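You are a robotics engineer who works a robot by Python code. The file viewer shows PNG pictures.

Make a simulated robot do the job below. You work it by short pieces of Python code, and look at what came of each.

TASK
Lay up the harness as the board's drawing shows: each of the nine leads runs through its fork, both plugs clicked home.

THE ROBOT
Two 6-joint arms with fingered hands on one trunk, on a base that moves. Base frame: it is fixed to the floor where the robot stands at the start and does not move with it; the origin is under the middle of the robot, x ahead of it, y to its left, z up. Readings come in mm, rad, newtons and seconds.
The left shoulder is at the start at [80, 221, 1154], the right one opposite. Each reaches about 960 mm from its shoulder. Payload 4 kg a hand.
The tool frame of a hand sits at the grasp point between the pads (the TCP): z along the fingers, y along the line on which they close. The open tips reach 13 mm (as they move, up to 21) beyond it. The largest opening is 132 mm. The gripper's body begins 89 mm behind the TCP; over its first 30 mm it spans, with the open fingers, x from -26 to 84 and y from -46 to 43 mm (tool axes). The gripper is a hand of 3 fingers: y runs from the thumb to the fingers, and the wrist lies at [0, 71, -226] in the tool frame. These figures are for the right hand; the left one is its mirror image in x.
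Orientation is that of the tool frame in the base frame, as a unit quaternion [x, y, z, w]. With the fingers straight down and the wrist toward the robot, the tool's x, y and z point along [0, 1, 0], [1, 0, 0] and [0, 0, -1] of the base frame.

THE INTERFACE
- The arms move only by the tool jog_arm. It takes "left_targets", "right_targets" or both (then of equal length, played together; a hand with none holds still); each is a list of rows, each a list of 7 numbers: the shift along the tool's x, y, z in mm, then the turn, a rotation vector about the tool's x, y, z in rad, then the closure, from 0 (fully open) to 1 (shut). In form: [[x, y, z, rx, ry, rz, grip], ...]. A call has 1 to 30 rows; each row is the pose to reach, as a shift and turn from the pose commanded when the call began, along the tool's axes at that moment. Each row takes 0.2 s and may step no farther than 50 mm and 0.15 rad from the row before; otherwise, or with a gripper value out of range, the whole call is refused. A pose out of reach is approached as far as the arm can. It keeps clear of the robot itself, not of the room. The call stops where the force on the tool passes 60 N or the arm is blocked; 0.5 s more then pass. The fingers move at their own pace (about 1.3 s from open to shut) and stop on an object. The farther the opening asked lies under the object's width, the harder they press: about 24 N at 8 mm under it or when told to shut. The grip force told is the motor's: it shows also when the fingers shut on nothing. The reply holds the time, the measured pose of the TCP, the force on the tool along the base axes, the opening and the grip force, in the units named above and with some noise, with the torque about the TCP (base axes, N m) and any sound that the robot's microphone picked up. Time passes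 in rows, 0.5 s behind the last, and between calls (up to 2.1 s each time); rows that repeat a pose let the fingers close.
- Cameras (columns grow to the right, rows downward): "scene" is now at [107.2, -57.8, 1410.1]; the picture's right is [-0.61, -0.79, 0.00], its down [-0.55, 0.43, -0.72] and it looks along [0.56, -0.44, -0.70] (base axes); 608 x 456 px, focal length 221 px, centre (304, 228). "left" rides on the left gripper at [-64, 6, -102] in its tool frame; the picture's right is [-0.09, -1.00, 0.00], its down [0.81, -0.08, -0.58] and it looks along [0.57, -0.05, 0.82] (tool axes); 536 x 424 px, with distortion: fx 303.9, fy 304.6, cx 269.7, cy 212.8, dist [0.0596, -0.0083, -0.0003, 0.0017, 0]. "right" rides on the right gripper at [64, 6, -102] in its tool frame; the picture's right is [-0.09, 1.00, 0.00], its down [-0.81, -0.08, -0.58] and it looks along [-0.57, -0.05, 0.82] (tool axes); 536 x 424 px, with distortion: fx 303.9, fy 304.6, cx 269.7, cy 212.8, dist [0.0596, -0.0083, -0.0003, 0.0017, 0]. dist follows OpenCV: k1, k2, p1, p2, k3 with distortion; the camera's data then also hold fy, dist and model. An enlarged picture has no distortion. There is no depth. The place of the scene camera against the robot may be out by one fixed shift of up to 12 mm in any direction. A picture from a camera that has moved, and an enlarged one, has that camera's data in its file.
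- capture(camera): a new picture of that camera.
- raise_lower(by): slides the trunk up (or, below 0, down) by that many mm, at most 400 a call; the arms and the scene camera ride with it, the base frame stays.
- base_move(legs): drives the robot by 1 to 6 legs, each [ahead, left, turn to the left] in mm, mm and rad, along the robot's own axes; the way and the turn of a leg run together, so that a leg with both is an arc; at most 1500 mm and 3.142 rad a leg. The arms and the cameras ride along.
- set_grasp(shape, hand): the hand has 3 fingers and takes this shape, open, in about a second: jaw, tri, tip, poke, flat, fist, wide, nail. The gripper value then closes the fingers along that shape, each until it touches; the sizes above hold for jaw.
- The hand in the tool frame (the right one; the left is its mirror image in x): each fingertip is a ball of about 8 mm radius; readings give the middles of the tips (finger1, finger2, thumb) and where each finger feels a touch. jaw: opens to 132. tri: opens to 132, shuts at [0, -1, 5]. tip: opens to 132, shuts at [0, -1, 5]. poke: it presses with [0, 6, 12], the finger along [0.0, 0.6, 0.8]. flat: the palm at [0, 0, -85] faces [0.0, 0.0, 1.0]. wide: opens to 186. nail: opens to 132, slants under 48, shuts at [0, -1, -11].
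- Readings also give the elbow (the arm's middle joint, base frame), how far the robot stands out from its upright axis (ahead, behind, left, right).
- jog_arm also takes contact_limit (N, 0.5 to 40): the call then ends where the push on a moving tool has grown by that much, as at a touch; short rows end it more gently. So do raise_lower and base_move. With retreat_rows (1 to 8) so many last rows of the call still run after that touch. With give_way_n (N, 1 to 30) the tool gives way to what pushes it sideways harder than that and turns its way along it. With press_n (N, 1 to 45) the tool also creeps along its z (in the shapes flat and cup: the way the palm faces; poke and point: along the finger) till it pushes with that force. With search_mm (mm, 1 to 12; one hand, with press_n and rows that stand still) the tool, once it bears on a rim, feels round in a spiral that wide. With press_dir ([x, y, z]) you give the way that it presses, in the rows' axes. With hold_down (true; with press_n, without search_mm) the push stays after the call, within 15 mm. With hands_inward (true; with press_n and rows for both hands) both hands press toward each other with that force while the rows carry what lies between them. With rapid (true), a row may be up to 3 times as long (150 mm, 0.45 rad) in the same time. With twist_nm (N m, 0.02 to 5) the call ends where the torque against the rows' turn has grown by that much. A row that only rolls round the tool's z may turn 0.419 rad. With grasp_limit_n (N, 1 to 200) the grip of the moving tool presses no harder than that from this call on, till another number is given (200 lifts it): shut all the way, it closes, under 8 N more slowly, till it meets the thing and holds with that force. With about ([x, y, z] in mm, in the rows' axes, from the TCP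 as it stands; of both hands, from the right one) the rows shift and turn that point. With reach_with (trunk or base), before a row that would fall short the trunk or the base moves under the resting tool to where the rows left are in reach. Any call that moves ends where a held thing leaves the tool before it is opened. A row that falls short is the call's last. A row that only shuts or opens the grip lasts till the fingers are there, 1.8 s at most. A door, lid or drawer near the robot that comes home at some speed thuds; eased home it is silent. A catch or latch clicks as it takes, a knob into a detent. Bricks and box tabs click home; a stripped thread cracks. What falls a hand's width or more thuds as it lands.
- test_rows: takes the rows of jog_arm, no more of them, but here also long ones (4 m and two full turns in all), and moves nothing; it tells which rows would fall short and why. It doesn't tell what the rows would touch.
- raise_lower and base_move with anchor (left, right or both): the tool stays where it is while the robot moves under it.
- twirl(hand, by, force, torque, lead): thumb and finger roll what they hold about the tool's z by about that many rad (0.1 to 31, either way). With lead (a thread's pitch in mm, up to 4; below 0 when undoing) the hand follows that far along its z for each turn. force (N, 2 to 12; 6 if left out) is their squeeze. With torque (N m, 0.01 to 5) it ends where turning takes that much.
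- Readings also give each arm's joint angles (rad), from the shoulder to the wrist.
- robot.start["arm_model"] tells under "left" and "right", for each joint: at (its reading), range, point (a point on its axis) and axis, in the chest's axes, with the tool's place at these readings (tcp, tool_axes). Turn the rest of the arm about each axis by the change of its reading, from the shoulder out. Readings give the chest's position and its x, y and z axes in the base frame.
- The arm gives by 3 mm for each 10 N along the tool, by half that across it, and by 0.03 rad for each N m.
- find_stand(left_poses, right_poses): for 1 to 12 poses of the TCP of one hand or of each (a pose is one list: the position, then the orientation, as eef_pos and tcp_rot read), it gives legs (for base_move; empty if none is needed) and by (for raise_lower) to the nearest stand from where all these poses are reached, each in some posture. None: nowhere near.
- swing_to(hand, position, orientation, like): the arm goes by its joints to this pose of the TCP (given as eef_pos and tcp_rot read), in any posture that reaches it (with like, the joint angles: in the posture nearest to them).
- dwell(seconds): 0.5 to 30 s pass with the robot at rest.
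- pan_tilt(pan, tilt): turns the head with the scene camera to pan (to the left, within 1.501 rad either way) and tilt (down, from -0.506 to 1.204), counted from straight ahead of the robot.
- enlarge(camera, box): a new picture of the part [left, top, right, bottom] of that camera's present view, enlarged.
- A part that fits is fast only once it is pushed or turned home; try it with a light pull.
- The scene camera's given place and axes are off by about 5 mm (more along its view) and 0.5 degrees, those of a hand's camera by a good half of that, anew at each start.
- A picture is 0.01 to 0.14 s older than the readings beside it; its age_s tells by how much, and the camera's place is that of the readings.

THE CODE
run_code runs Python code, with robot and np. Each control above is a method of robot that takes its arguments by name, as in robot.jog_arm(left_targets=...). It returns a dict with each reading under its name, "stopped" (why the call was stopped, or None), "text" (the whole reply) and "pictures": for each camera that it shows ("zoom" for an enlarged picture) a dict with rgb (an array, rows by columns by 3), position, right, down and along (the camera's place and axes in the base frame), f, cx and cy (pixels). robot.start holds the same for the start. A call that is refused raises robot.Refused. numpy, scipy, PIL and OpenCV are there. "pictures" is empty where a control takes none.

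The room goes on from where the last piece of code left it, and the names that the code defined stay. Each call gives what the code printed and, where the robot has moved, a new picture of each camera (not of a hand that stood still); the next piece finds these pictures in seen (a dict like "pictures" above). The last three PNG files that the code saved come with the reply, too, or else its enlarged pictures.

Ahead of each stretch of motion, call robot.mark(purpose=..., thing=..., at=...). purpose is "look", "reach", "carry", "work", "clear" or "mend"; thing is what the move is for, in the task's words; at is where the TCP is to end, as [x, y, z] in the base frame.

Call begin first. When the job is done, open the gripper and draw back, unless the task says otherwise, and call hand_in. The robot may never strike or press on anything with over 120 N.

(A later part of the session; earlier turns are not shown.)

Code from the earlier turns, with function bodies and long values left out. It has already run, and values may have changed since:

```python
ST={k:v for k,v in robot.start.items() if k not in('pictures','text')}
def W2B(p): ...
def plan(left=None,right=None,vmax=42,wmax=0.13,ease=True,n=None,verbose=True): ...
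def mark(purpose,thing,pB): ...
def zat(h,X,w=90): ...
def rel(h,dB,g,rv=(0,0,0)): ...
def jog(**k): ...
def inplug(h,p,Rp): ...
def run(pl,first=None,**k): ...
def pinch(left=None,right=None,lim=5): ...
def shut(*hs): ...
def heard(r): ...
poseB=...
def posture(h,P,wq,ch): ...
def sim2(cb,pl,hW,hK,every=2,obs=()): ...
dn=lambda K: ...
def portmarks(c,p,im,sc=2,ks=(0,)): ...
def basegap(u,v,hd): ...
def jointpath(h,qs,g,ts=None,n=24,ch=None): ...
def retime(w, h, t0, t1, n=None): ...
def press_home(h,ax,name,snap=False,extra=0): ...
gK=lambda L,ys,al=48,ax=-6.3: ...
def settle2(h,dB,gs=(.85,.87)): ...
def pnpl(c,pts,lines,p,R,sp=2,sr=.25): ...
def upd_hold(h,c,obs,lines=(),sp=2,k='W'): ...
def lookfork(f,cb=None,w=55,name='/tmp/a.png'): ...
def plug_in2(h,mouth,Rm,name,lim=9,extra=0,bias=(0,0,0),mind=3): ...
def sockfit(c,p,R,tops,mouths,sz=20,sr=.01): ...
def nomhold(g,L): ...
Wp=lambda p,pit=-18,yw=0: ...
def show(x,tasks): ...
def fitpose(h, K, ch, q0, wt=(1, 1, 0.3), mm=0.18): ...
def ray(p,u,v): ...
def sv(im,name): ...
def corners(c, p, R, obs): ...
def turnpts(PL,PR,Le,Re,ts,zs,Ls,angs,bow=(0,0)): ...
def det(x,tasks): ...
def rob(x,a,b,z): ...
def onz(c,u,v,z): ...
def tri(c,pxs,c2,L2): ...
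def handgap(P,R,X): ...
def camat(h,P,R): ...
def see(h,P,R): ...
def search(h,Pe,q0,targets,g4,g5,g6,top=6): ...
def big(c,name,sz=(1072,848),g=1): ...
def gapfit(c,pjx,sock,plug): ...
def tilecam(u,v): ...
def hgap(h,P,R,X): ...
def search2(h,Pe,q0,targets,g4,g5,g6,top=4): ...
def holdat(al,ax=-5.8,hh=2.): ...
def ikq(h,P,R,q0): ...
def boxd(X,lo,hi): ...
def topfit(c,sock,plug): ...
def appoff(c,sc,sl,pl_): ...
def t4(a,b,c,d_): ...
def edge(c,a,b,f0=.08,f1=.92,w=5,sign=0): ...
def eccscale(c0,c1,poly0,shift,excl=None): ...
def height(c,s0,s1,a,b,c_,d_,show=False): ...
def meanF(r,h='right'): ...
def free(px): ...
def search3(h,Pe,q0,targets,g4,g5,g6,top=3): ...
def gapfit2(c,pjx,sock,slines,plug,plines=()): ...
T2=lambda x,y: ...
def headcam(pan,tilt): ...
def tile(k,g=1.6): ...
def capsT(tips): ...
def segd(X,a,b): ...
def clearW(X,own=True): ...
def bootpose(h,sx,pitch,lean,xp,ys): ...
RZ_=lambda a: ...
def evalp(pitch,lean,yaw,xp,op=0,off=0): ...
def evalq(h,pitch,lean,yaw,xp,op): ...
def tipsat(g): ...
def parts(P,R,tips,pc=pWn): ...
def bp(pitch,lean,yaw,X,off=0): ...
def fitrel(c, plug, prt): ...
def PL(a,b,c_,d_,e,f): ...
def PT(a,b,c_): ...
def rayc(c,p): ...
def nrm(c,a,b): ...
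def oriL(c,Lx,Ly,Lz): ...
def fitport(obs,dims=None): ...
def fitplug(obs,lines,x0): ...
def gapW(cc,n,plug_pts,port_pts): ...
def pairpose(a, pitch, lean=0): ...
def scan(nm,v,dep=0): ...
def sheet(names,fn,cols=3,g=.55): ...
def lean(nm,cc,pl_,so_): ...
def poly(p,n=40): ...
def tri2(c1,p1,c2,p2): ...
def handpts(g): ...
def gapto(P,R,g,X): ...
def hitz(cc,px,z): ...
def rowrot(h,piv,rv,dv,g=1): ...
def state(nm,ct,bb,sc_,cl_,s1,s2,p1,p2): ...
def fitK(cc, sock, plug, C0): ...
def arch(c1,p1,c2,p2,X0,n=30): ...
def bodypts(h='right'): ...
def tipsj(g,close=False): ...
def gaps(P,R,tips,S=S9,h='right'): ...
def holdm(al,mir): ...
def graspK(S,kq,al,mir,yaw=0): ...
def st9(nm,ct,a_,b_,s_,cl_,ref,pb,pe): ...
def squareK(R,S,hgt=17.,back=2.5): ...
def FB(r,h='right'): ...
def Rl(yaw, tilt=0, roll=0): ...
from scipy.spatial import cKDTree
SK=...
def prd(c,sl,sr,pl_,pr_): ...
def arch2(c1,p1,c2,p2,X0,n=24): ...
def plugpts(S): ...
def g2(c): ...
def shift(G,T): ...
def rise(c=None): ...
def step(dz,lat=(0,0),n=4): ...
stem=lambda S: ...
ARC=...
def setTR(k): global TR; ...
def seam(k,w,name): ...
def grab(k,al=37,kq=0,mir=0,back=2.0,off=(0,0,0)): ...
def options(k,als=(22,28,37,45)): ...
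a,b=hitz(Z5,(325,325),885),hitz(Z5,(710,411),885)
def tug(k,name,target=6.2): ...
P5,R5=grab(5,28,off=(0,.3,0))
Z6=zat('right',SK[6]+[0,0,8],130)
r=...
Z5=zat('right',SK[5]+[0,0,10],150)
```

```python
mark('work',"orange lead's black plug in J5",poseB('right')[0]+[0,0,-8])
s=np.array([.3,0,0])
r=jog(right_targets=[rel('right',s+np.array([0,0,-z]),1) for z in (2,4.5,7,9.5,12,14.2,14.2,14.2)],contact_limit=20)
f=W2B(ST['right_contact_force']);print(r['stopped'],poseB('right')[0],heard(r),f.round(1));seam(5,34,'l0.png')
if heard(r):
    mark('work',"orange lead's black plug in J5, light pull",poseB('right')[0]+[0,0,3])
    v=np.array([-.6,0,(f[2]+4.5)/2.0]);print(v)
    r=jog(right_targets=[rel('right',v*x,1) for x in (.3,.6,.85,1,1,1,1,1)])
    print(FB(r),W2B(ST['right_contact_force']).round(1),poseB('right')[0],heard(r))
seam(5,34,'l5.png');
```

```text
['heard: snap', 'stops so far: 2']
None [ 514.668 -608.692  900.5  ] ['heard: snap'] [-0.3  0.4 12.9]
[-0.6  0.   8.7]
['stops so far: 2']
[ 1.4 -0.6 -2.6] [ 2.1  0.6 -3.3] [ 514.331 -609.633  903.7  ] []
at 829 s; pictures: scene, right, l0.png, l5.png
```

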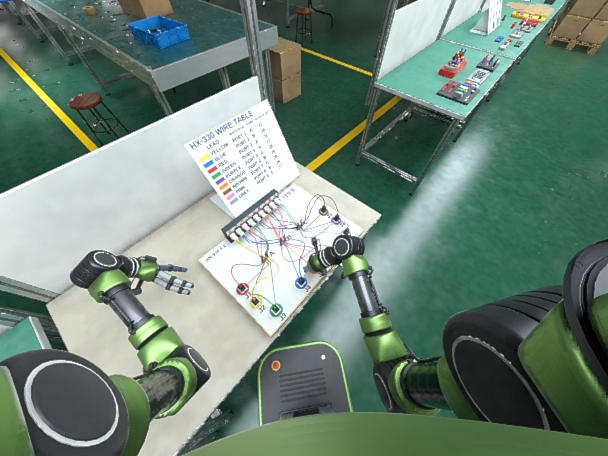

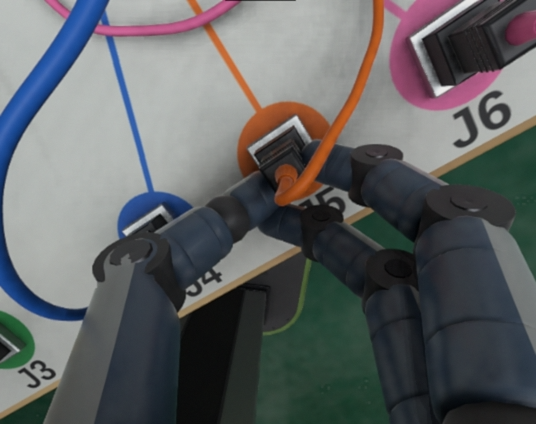

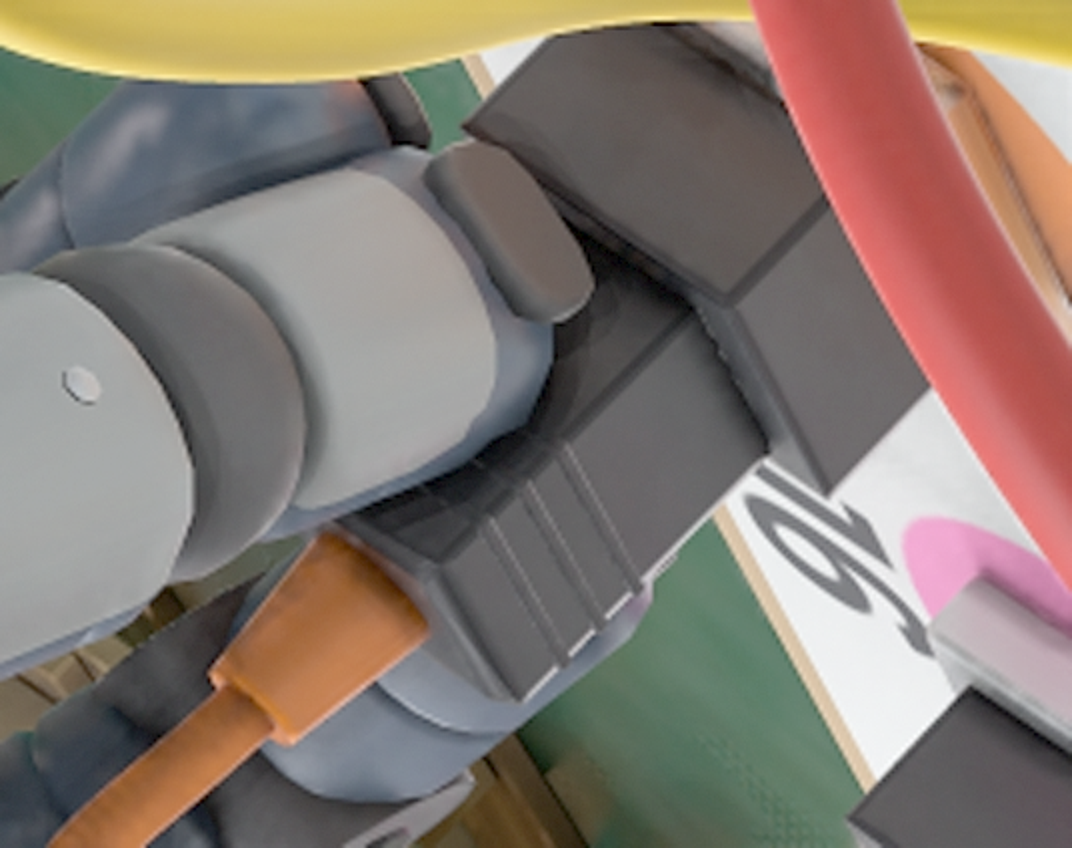

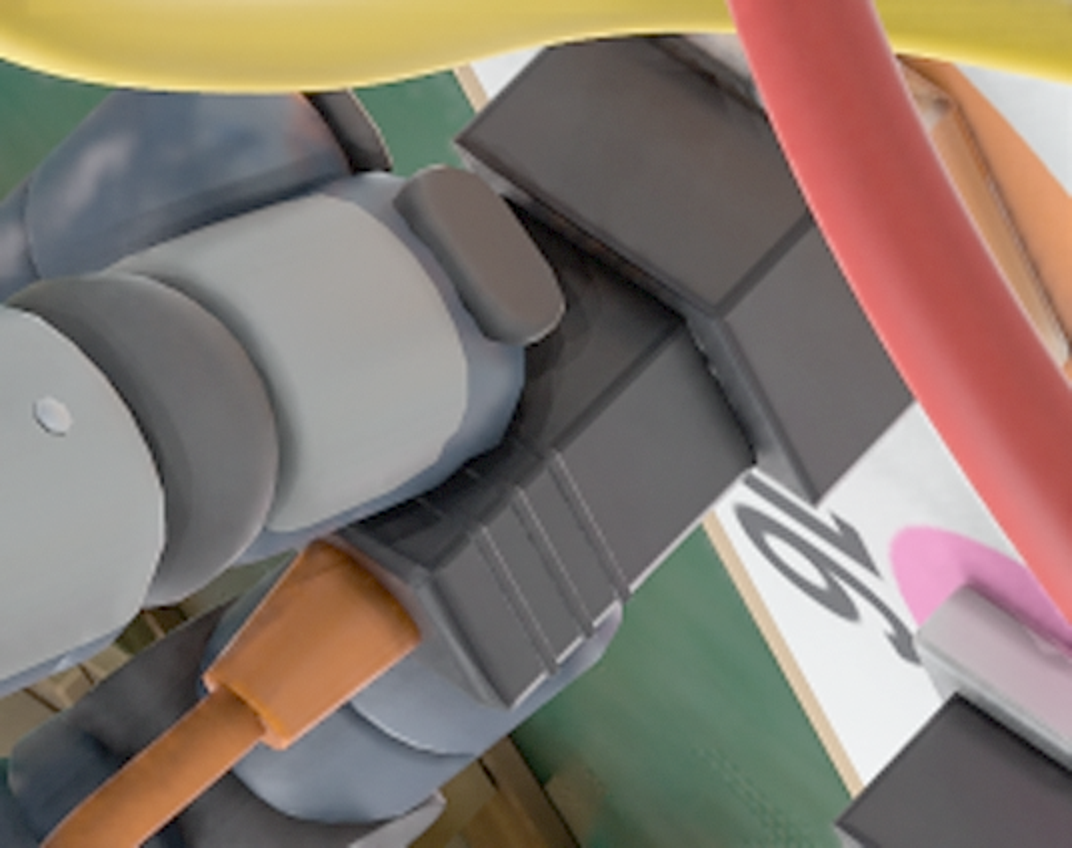

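```python
r=jog(right_targets=[rel('right',[0,0,1.2],1)]*5)
print(FB(r),W2B(ST['right_contact_force']).round(1),poseB('right')[0],heard(r))
seam(5,34,'l5.png');
options(7,(22,28,37))
```

```text
['stops so far: 2']
[ 1.4  0.  -6.8] [ 1.9 -0.5 -7.7] [ 514.081 -609.501  904.2  ] []
-1 0 22 [(7, 'grey'), (8, 'grey'), (8, 'grey'), (9, 'grey')] 0.1 93 [-0.04  0.07  1.63 -0.17 -0.89  2.9 ]
-1 0 28 [(9, 'grey'), (8, 'grey'), (8, 'grey'), (9, 'grey')] 0.15 97 [ 0.01  0.1   1.61 -0.05 -0.97  2.85]
-1 0 37 [(9, 'grey'), (8, 'grey'), (8, 'grey'), (9, 'grey')] 0.19 100 [ 0.07  0.17  1.56  0.1  -1.09  2.81]
-1 1 22 [(10, 'grey'), (8, 'grey'), (9, 'grey'), (0, 'grey')] 0.32 83 [ 0.27  0.57  0.9   0.8  -1.69  1.8 ]
-1 1 28 [(9, 'grey'), (8, 'grey'), (9, 'grey'), (1, 'grey')] 0.34 92 [ 0.25  0.49  1.06  0.74 -1.66  1.81]
-1 1 37 [(9, 'grey'), (8, 'grey'), (9, 'grey'), (2, 'grey')] 0.4 100 [ 0.21  0.4   1.24  0.65 -1.61  1.81]
0 0 22 [(10, 'grey'), (8, 'grey'), (10, 'grey'), (12, 'grey')] 0.25 93 [ 0.32  0.21  1.45  0.83 -1.76  1.05]
0 0 28 [(9, 'grey'), (8, 'grey'), (10, 'grey'), (12, 'grey')] 0.22 97 [ 0.28  0.25  1.43  0.75 -1.79  1.12]
0 0 37 [(9, 'grey'), (8, 'grey'), (10, 'grey'), (12, 'grey')] 0.17 100 [ 0.22  0.31  1.38  0.65 -1.84  1.22]
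1 1 22 [(0, 'grey'), (-5, 'grey'), (-10, 'grey'), (-8, 'grey')] 0.27 83 [-0.12  0.2   1.46 -0.83 -1.74 -1.07]
1 1 28 [(-5, 'grey'), (-8, 'grey'), (-7, 'grey'), (-8, 'grey')] 0.24 92 [-0.08  0.24  1.44 -0.75 -1.77 -1.15]
1 1 37 [(-7, 'grey'), (-5, 'grey'), (-6, 'grey'), (-8, 'grey')] 0.19 100 [-0.02  0.3   1.39 -0.65 -1.82 -1.25]
2 0 22 [(-6, 'grey'), (-3, 'grey'), (2, 'grey'), (-3, 'grey')] 0.34 93 [-0.08  0.56  0.92 -0.8  -1.67 -1.82]
2 0 28 [(-2, 'grey'), (1, 'grey'), (-1, 'grey'), (-4, 'grey')] 0.36 97 [-0.06  0.49  1.07 -0.74 -1.65 -1.84]
2 0 37 [(-2, 'grey'), (-4, 'grey'), (-6, 'grey'), (-6, 'grey')] 0.41 100 [-0.01  0.39  1.25 -0.65 -1.59 -1.84]
2 1 22 [(10, 'grey'), (7, 'grey'), (5, 'grey'), (9, 'grey')] 0.05 90 [ 0.24  0.07  1.62  0.21 -0.89 -2.95]
2 1 28 [(9, 'grey'), (7, 'grey'), (5, 'grey'), (10, 'grey')] 0.1 96 [ 0.2   0.11  1.61  0.09 -0.97 -2.9 ]
2 1 37 [(9, 'grey'), (7, 'grey'), (6, 'grey'), (10, 'grey')] 0.15 100 [ 0.14  0.17  1.56 -0.07 -1.09 -2.85]
at 830 s; pictures: scene, l5.png
```

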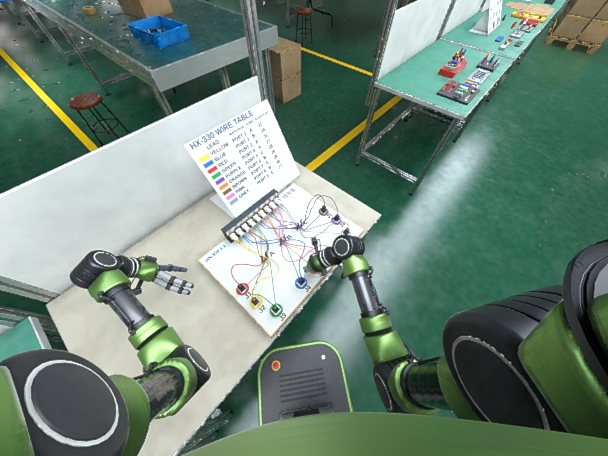

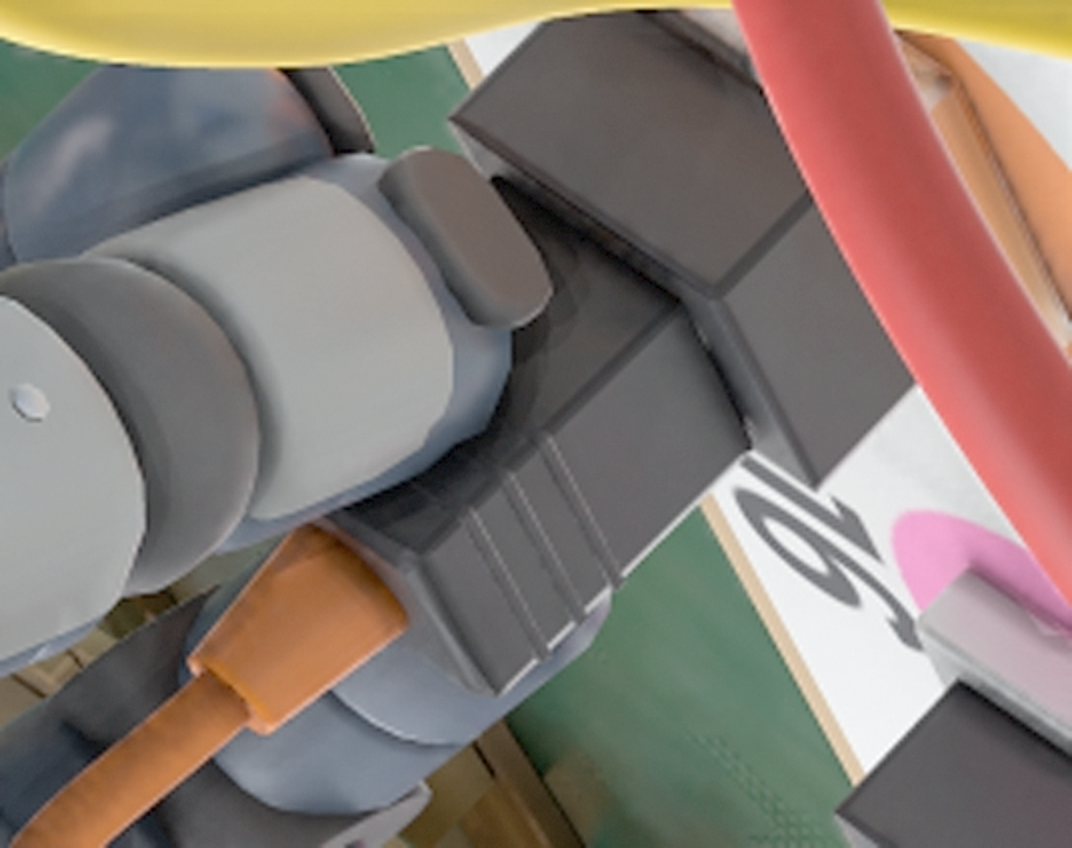

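```python
mark('work',"orange lead's black plug in J5",poseB('right')[0]+[0,0,-3])
r=jog(right_targets=[rel('right',np.array([.8,0,-11.5])*x,1) for x in(.3,.6,.85,1,1,1)]+[rel('right',[.6,0,-7.5],1),rel('right',[.6,0,-4.6],1),rel('right',[.4,-.5,-4.3],.78)])
print(poseB('right')[0],W2B(ST['right_contact_force']).round(1))
P0,R0=poseB('right');P7,R7=grab(7,28)
TR={n:cKDTree(v) for n,v in ARC.items()};TR['plugs']=cKDTree(np.concatenate([plugpts(SK[j]) for j in SK]))
pl=plan(right=[(P0+[-11,-.5,12],R0,.78),(P0+[-32,-6,30],R0,.78),(np.array([466.,-680,944]),R7,.78),(np.array([468.,-780,944]),R7,.78),(P7+[-26,2,30],R7,.78),(P7+[-9,0,17],R7,.78)],vmax=36)
for p_,R_,g_ in zip(*pl['right']): print(p_.round(0),{n:round(float(x)) for n,x in gaps(p_,R_,tipsj(g_),SK[7]).items() if x<14})
```

```text
['stops so far: 2']
[ 513.105 -610.745  900.7  ] [ 0.1 -0.2  0.3]
right rows 10 ikerr 0.000 marg 0.07 dq 0.12 low 106 qend [ 0.3   0.23  1.5   0.76 -1.84  1.15]
armgap 326
[ 502. -611.  913.] {'plugs': 8}
[ 478. -620.  933.] {}
[ 469. -651.  941.] {}
[ 466. -683.  944.] {}
[ 466. -717.  944.] {}
[ 467. -750.  944.] {}
[ 468. -783.  944.] {}
[ 479. -814.  939.] {}
[ 496. -825.  927.] {}
[ 505. -825.  920.] {'grey': 12, 'plugs': 6}
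at 833 s; pictures: scene, right
```

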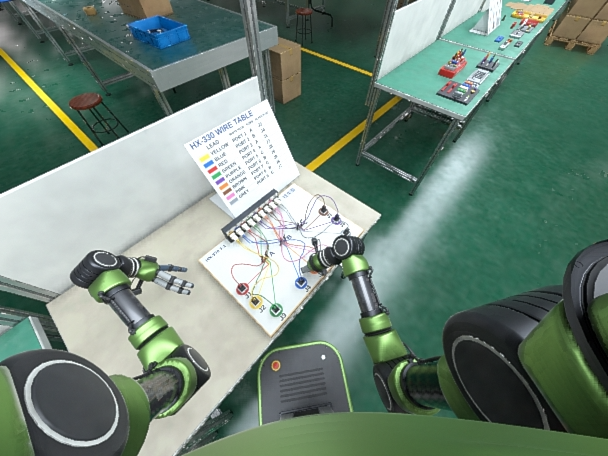

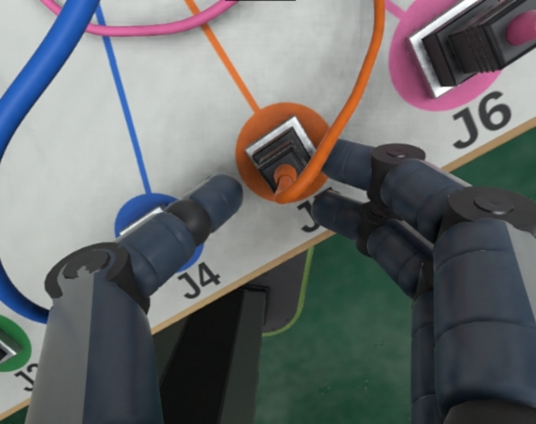

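```python
a,b=hitz(Z6,(238,280),885),hitz(Z6,(417,697),885);print(a,b);SK[6]=np.r_[(a+b)[:2]/2+[0,-10.35],885.];print(SK[6])
options(6,(16,22,28,37))
CR=zat('right',np.array([550,-660,905.]),300);big(CR,'cr.png',(1072,848),.7)
CL=zat('left',np.array([560,-660,915.]),100);big(CL,'cl.png',(1072,848),.7)
```

```text
[ 529.572 -687.725  885.   ] [ 508.634 -687.679  885.   ]
[ 519.103 -698.052  885.   ]
-1 0 16 [(5, 'pink'), (1, 'pink'), (1, 'pink'), (12, 'pink')] 0.08 88 [-0.42 -0.13  1.8  -0.59 -0.96 -2.92]
-1 1 16 [(-15, 'grey'), (-8, 'pink'), (0, 'pink'), (13, 'pink')] 0.28 73 [ 0.14  0.27  1.33  0.9  -1.73  2.04]
-1 1 22 [(-9, 'pink'), (-8, 'pink'), (-1, 'pink'), (12, 'pink')] 0.32 83 [ 0.11  0.23  1.43  0.83 -1.69  2.04]
-1 1 28 [(-10, 'pink'), (-8, 'pink'), (-2, 'pink'), (11, 'pink')] 0.36 92 [ 0.08  0.18  1.52  0.75 -1.65  2.04]
-1 1 37 [(-9, 'pink'), (-8, 'pink'), (-4, 'pink'), (9, 'pink')] 0.43 100 [ 0.02  0.12  1.63  0.63 -1.58  2.03]
0 0 16 [(-1, 'orange'), (8, 'orange'), (8, 'pink'), (15, 'pink')] 0.4 88 [ 0.16 -0.12  1.79  0.91 -1.61  1.12]
0 0 22 [(-1, 'orange'), (8, 'orange'), (8, 'pink'), (15, 'pink')] 0.36 93 [ 0.12 -0.08  1.79  0.83 -1.65  1.22]
0 0 28 [(-2, 'orange'), (7, 'orange'), (9, 'pink'), (15, 'pink')] 0.31 97 [ 0.07 -0.04  1.78  0.76 -1.7   1.32]
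0 0 37 [(-3, 'orange'), (6, 'orange'), (9, 'pink'), (15, 'pink')] 0.23 100 [ 0.01  0.03  1.73  0.66 -1.78  1.44]
1 1 16 [(-5, 'orange'), (-2, 'pink'), (-5, 'pink'), (5, 'pink')] 0.04 73 [-0.46  0.03  1.64 -0.89 -1.96 -0.82]
1 1 22 [(-3, 'orange'), (-2, 'pink'), (-5, 'pink'), (6, 'pink')] 0.03 83 [-0.41  0.04  1.66 -0.81 -1.98 -0.9 ]
1 1 28 [(-1, 'orange'), (-3, 'pink'), (-4, 'pink'), (6, 'pink')] 0.02 92 [-0.36  0.06  1.66 -0.74 -1.99 -0.97]
2 0 16 [(-4, 'pink'), (-3, 'pink'), (-4, 'pink'), (1, 'pink')] 0.06 88 [-0.32  0.4   1.14 -0.83 -1.95 -1.77]
2 0 22 [(-3, 'pink'), (-3, 'pink'), (-5, 'pink'), (3, 'pink')] 0.09 93 [-0.3   0.33  1.28 -0.78 -1.92 -1.76]
2 0 28 [(-2, 'pink'), (-3, 'pink'), (-6, 'pink'), (5, 'pink')] 0.12 97 [-0.28  0.27  1.4  -0.74 -1.88 -1.74]
2 0 37 [(-1, 'pink'), (-4, 'pink'), (-4, 'pink'), (8, 'pink')] 0.2 100 [-0.25  0.18  1.55 -0.66 -1.81 -1.71]
2 1 16 [(10, 'pink'), (8, 'pink'), (9, 'pink'), (16, 'pink')] 0.33 84 [ 0.03 -0.24  1.9   0.07 -0.76 -2.67]
2 1 22 [(10, 'pink'), (8, 'pink'), (9, 'pink'), (16, 'pink')] 0.38 90 [-0.02 -0.19  1.9  -0.04 -0.88 -2.62]
2 1 28 [(10, 'pink'), (8, 'pink'), (9, 'pink'), (16, 'pink')] 0.41 96 [-0.06 -0.14  1.89 -0.13 -1.   -2.59]
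2 1 37 [(10, 'pink'), (8, 'pink'), (9, 'pink'), (17, 'pink')] 0.43 100 [-0.12 -0.07  1.84 -0.23 -1.17 -2.58]
at 833 s; pictures: cr.png, cl.png
```

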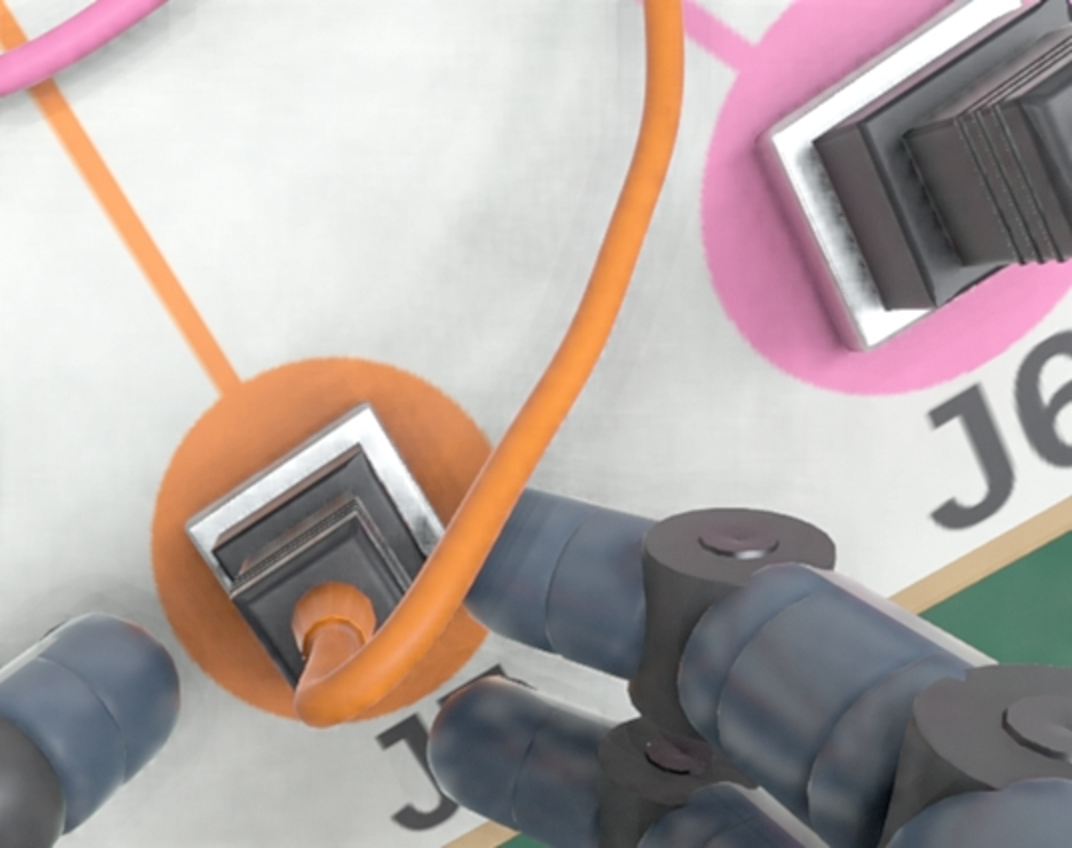

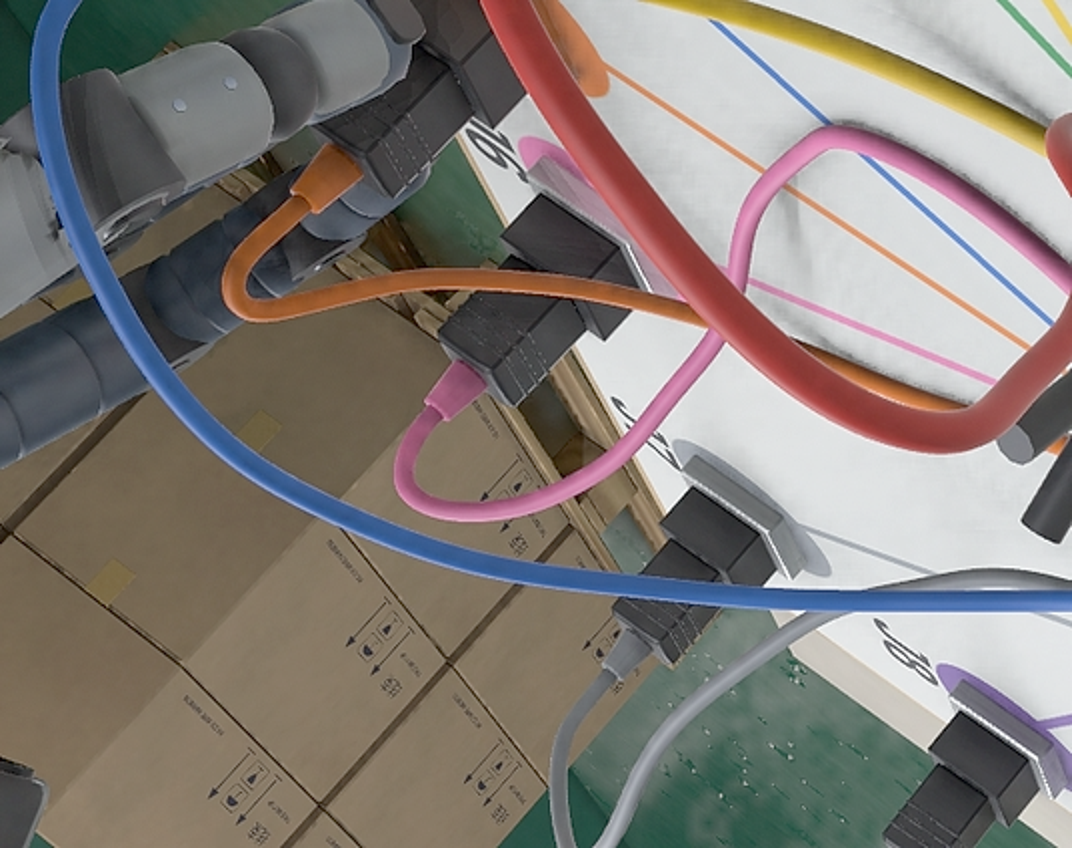

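```python
P6,R6=grab(6,24)
TR={n:cKDTree(v) for n,v in ARC.items()};TR['plugs']=cKDTree(np.concatenate([plugpts(SK[j]) for j in SK]))
pl=plan(right=[(P0+[-11,-.5,12],R0,.78),(P0+[-31,-6,28],R0,.78),(np.array([473.,-652,936]),R6,.79),(P6+[-29,2,26],R6,.8),(P6+[-12,0,12],R6,.8)],vmax=26)
for p_,R_,g_ in zip(*pl['right']): print(p_.round(0),{n:round(float(x)) for n,x in gaps(p_,R_,tipsj(g_),SK[6]).items() if x<14})
mark('reach',"pink lead's black plug in J6",P6)
r=run(pl);print(poseB('right')[0])
Z6=zat('right',SK[6]+[0,0,13],170);big(Z6,'r6.png',(1072,848),.6)
seam(5,34,'l5.png');
```

```text
right rows 7 ikerr 0.000 marg 0.24 dq 0.10 low 104 qend [ 0.13 -0.09  1.84  0.81 -1.71  1.26]
armgap 326
[ 505. -611.  910.] {'blue': 13, 'orange': 13, 'plugs': 5}
[ 485. -615.  926.] {}
[ 475. -635.  934.] {}
[ 474. -660.  936.] {}
[ 482. -684.  931.] {}
[ 496. -689.  921.] {'orange': 12, 'plugs': 11}
[ 502. -689.  915.] {'orange': 6, 'pink': 13, 'plugs': 3}
['stops so far: 2']
[ 504.844 -686.573  914.4  ]
at 835 s; pictures: scene, right, r6.png, l5.png
```

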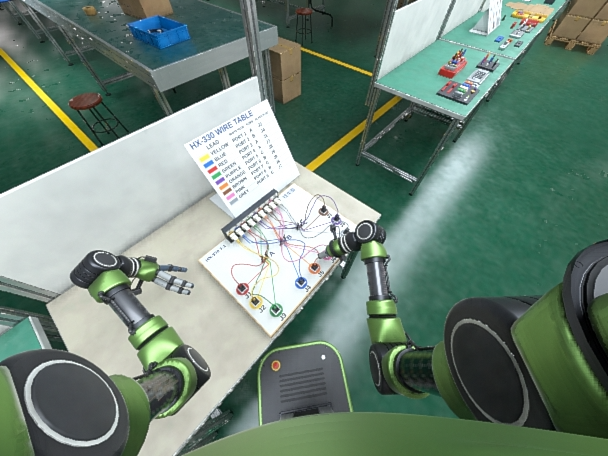

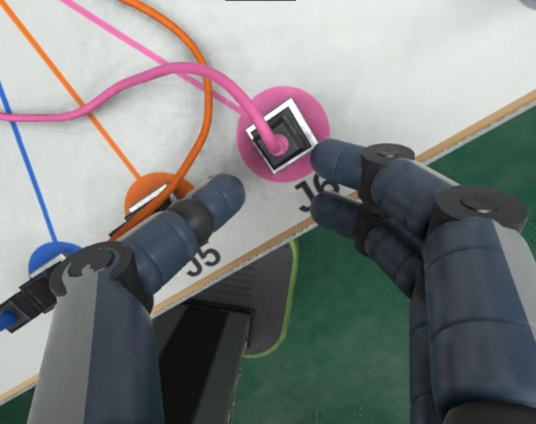

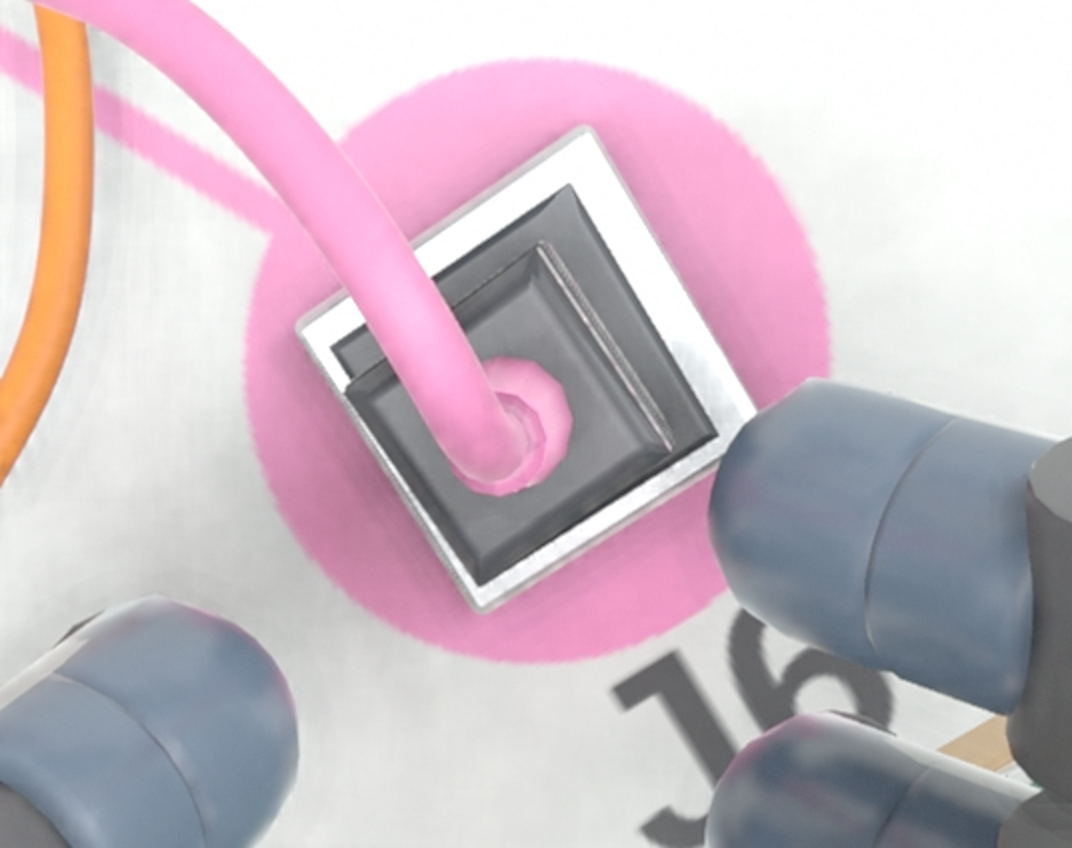

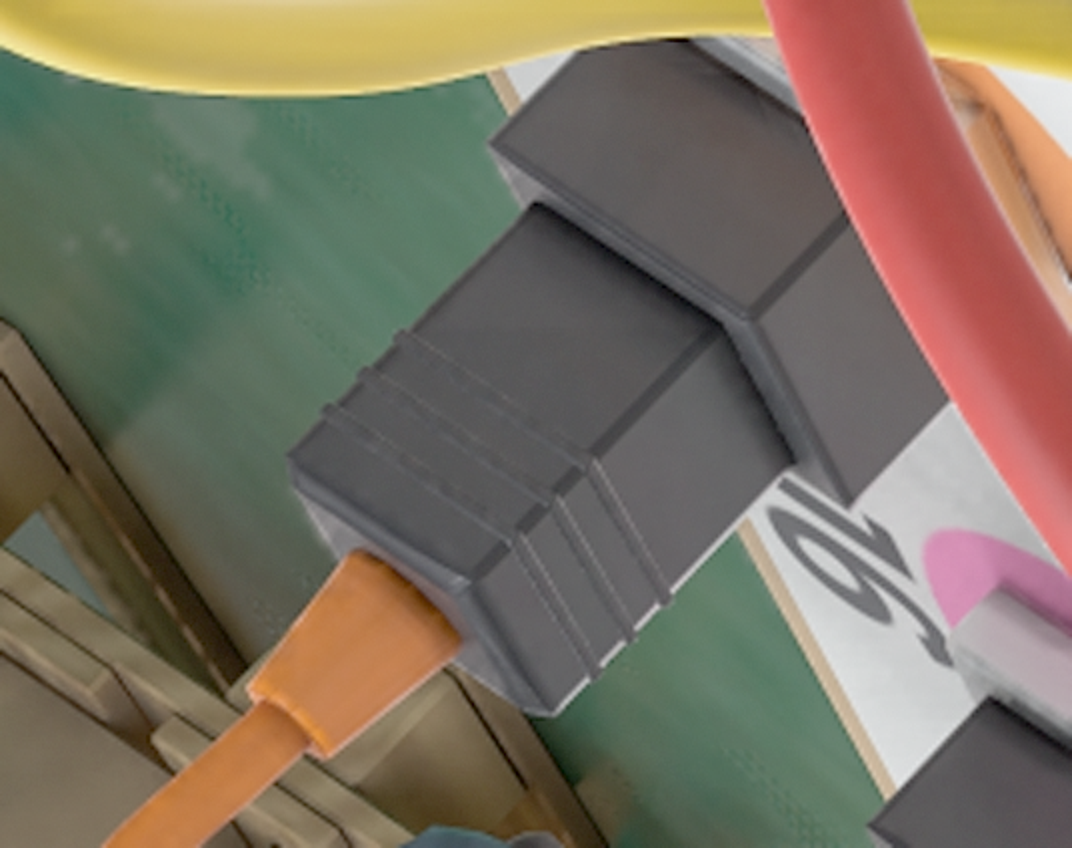

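```python
a,b=hitz(Z6,(332,347),885),hitz(Z6,(718,435),885);print((a+b)/2,SK[6],np.linalg.norm(a-b));SK[6]=(a+b)/2
P6,R6=grab(6,24,back=1.3,off=(0,-.2,0))
r=pinch(right=(P6,R6))
if not r['stopped']:
    r=shut('right');inplug('right',SK[6],np.eye(3));seam(6,32,'l0.png')
    tug(6,"pink lead's black plug in J6",5.8)
seam(6,32,'l6.png');
```

```text
[ 520.565 -697.21   885.   ] [ 519.103 -698.052  885.   ] 29.175212215248628
['stops so far: 2']
t 836.0 right [ 515.7 -689.7  903.4] F [ 0.3 -0.3 -1.1] w 25.4 gf 0.1 tips [[12.6, 21.7, 5.6], [-12.0, 21.8, 5.3], [0.0, -22.6, 4.3]] []
['stops so far: 2']
t 838.1 right [ 515.8 -689.6  903. ] F [ 0.5 -1.7 -0.5] w 5.2 gf 10.7 tips [[12.8, 18.8, 4.8], [-12.2, 1.0, 2.7], [-0.2, -5.2, 3.0]] [('right_touch', [[8.8, 13.0, 3.7], None, [0.0, -0.6, 3.0]])]
right tips [[-1.6, -15.3, 16.4], [-14.6, 12.2, 11.7], [-1.6, 12.0, 15.3]] touch [[-2.5, -8.3, 16.5], None, [-3.6, 7.9, 15.2]]
['stops so far: 2']
pinched [ 0.6 -0.3  0. ]
[ 0.4 -0.1  2.5]
['stops so far: 2']
pull [ 0.5  0.8 -6.9] [ 1.2  1.1 -6.8] [ 516.  -690.9  904.8] []
at 840 s; pictures: scene, right, l0.png, l6.png
```

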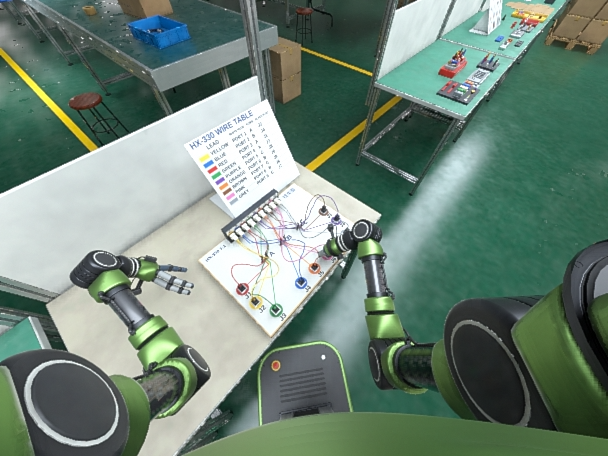

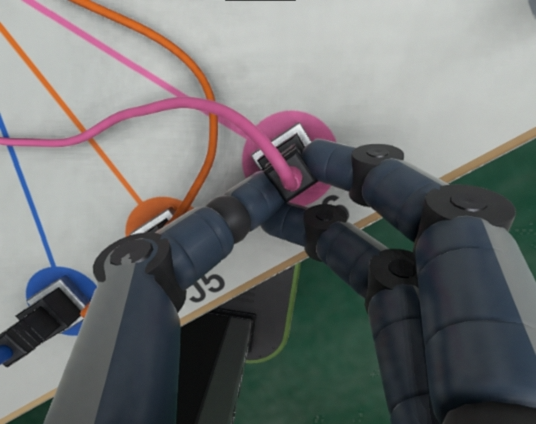

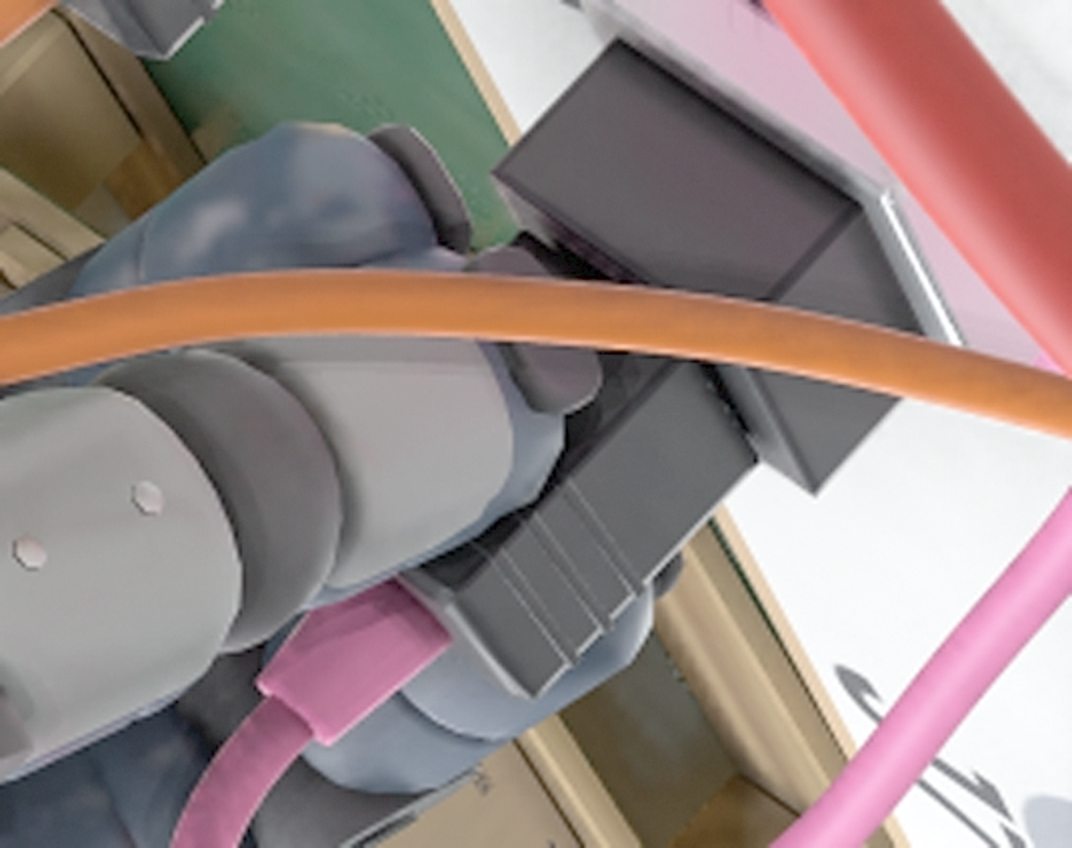

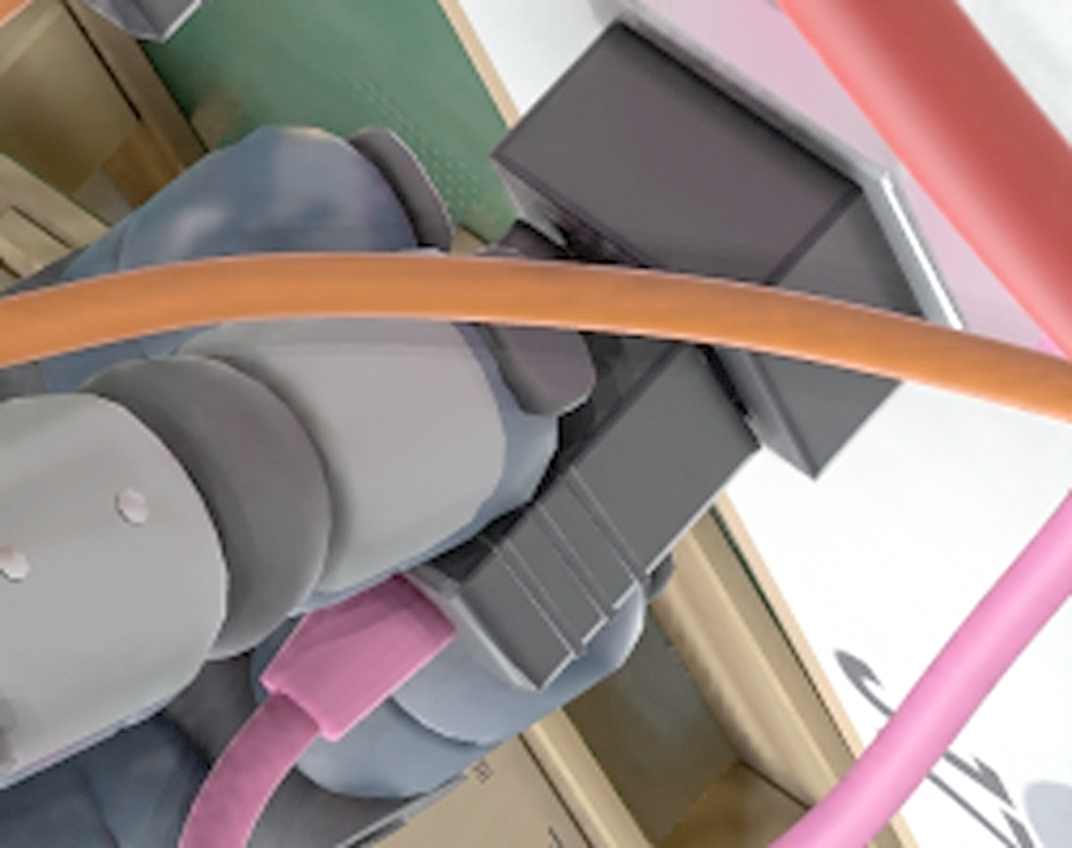

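```python
mark('work',"pink lead's black plug in J6",poseB('right')[0]+[0,0,-3])
r=jog(right_targets=[rel('right',np.array([0,.4,-10.])*x,1) for x in(.3,.6,.85,1,1,1)]+[rel('right',[0,.3,-6.],1),rel('right',[0,.2,-3.2],1),rel('right',[-.2,-.3,-3.],.79)])
print(poseB('right')[0],W2B(ST['right_contact_force']).round(1))
P0,R0=poseB('right');P7,R7=grab(7,24)
pl=plan(right=[(P0+[-11,-.5,12],R0,.79),(P0+[-29,-10,26],R0,.79),(np.array([478.,-760,935]),R7,.78),(P7+[-28,8,27],R7,.78),(P7+[-11,0,14],R7,.78)],vmax=32)
g_=[min(gaps(p_,R_,tipsj(g_),SK[7]).values()) for p_,R_,g_ in zip(*pl['right'])];print(np.round(g_))
assert min(g_)>2
mark('reach',"grey lead's black plug in J7",P7)
r=run(pl);print(poseB('right')[0])
Z7=zat('right',SK[7]+[0,0,13],170);big(Z7,'r7.png',(1072,848),.7)
seam(6,32,'l6.png');seam(7,28,'l7.png');
```

```text
['stops so far: 2']
[ 515.945 -690.99   904.1  ] [-0.3  0.   0.6]
right rows 8 ikerr 0.000 marg 0.13 dq 0.09 low 106 qend [ 0.33  0.21  1.5   0.81 -1.82  1.09]
armgap 326
[ 3. 16. 20. 33. 34. 25. 12.  5.]
['stops so far: 2']
[ 504.55  -823.684  916.6  ]
at 845 s; pictures: scene, right, r7.png, l6.png, l7.png
```

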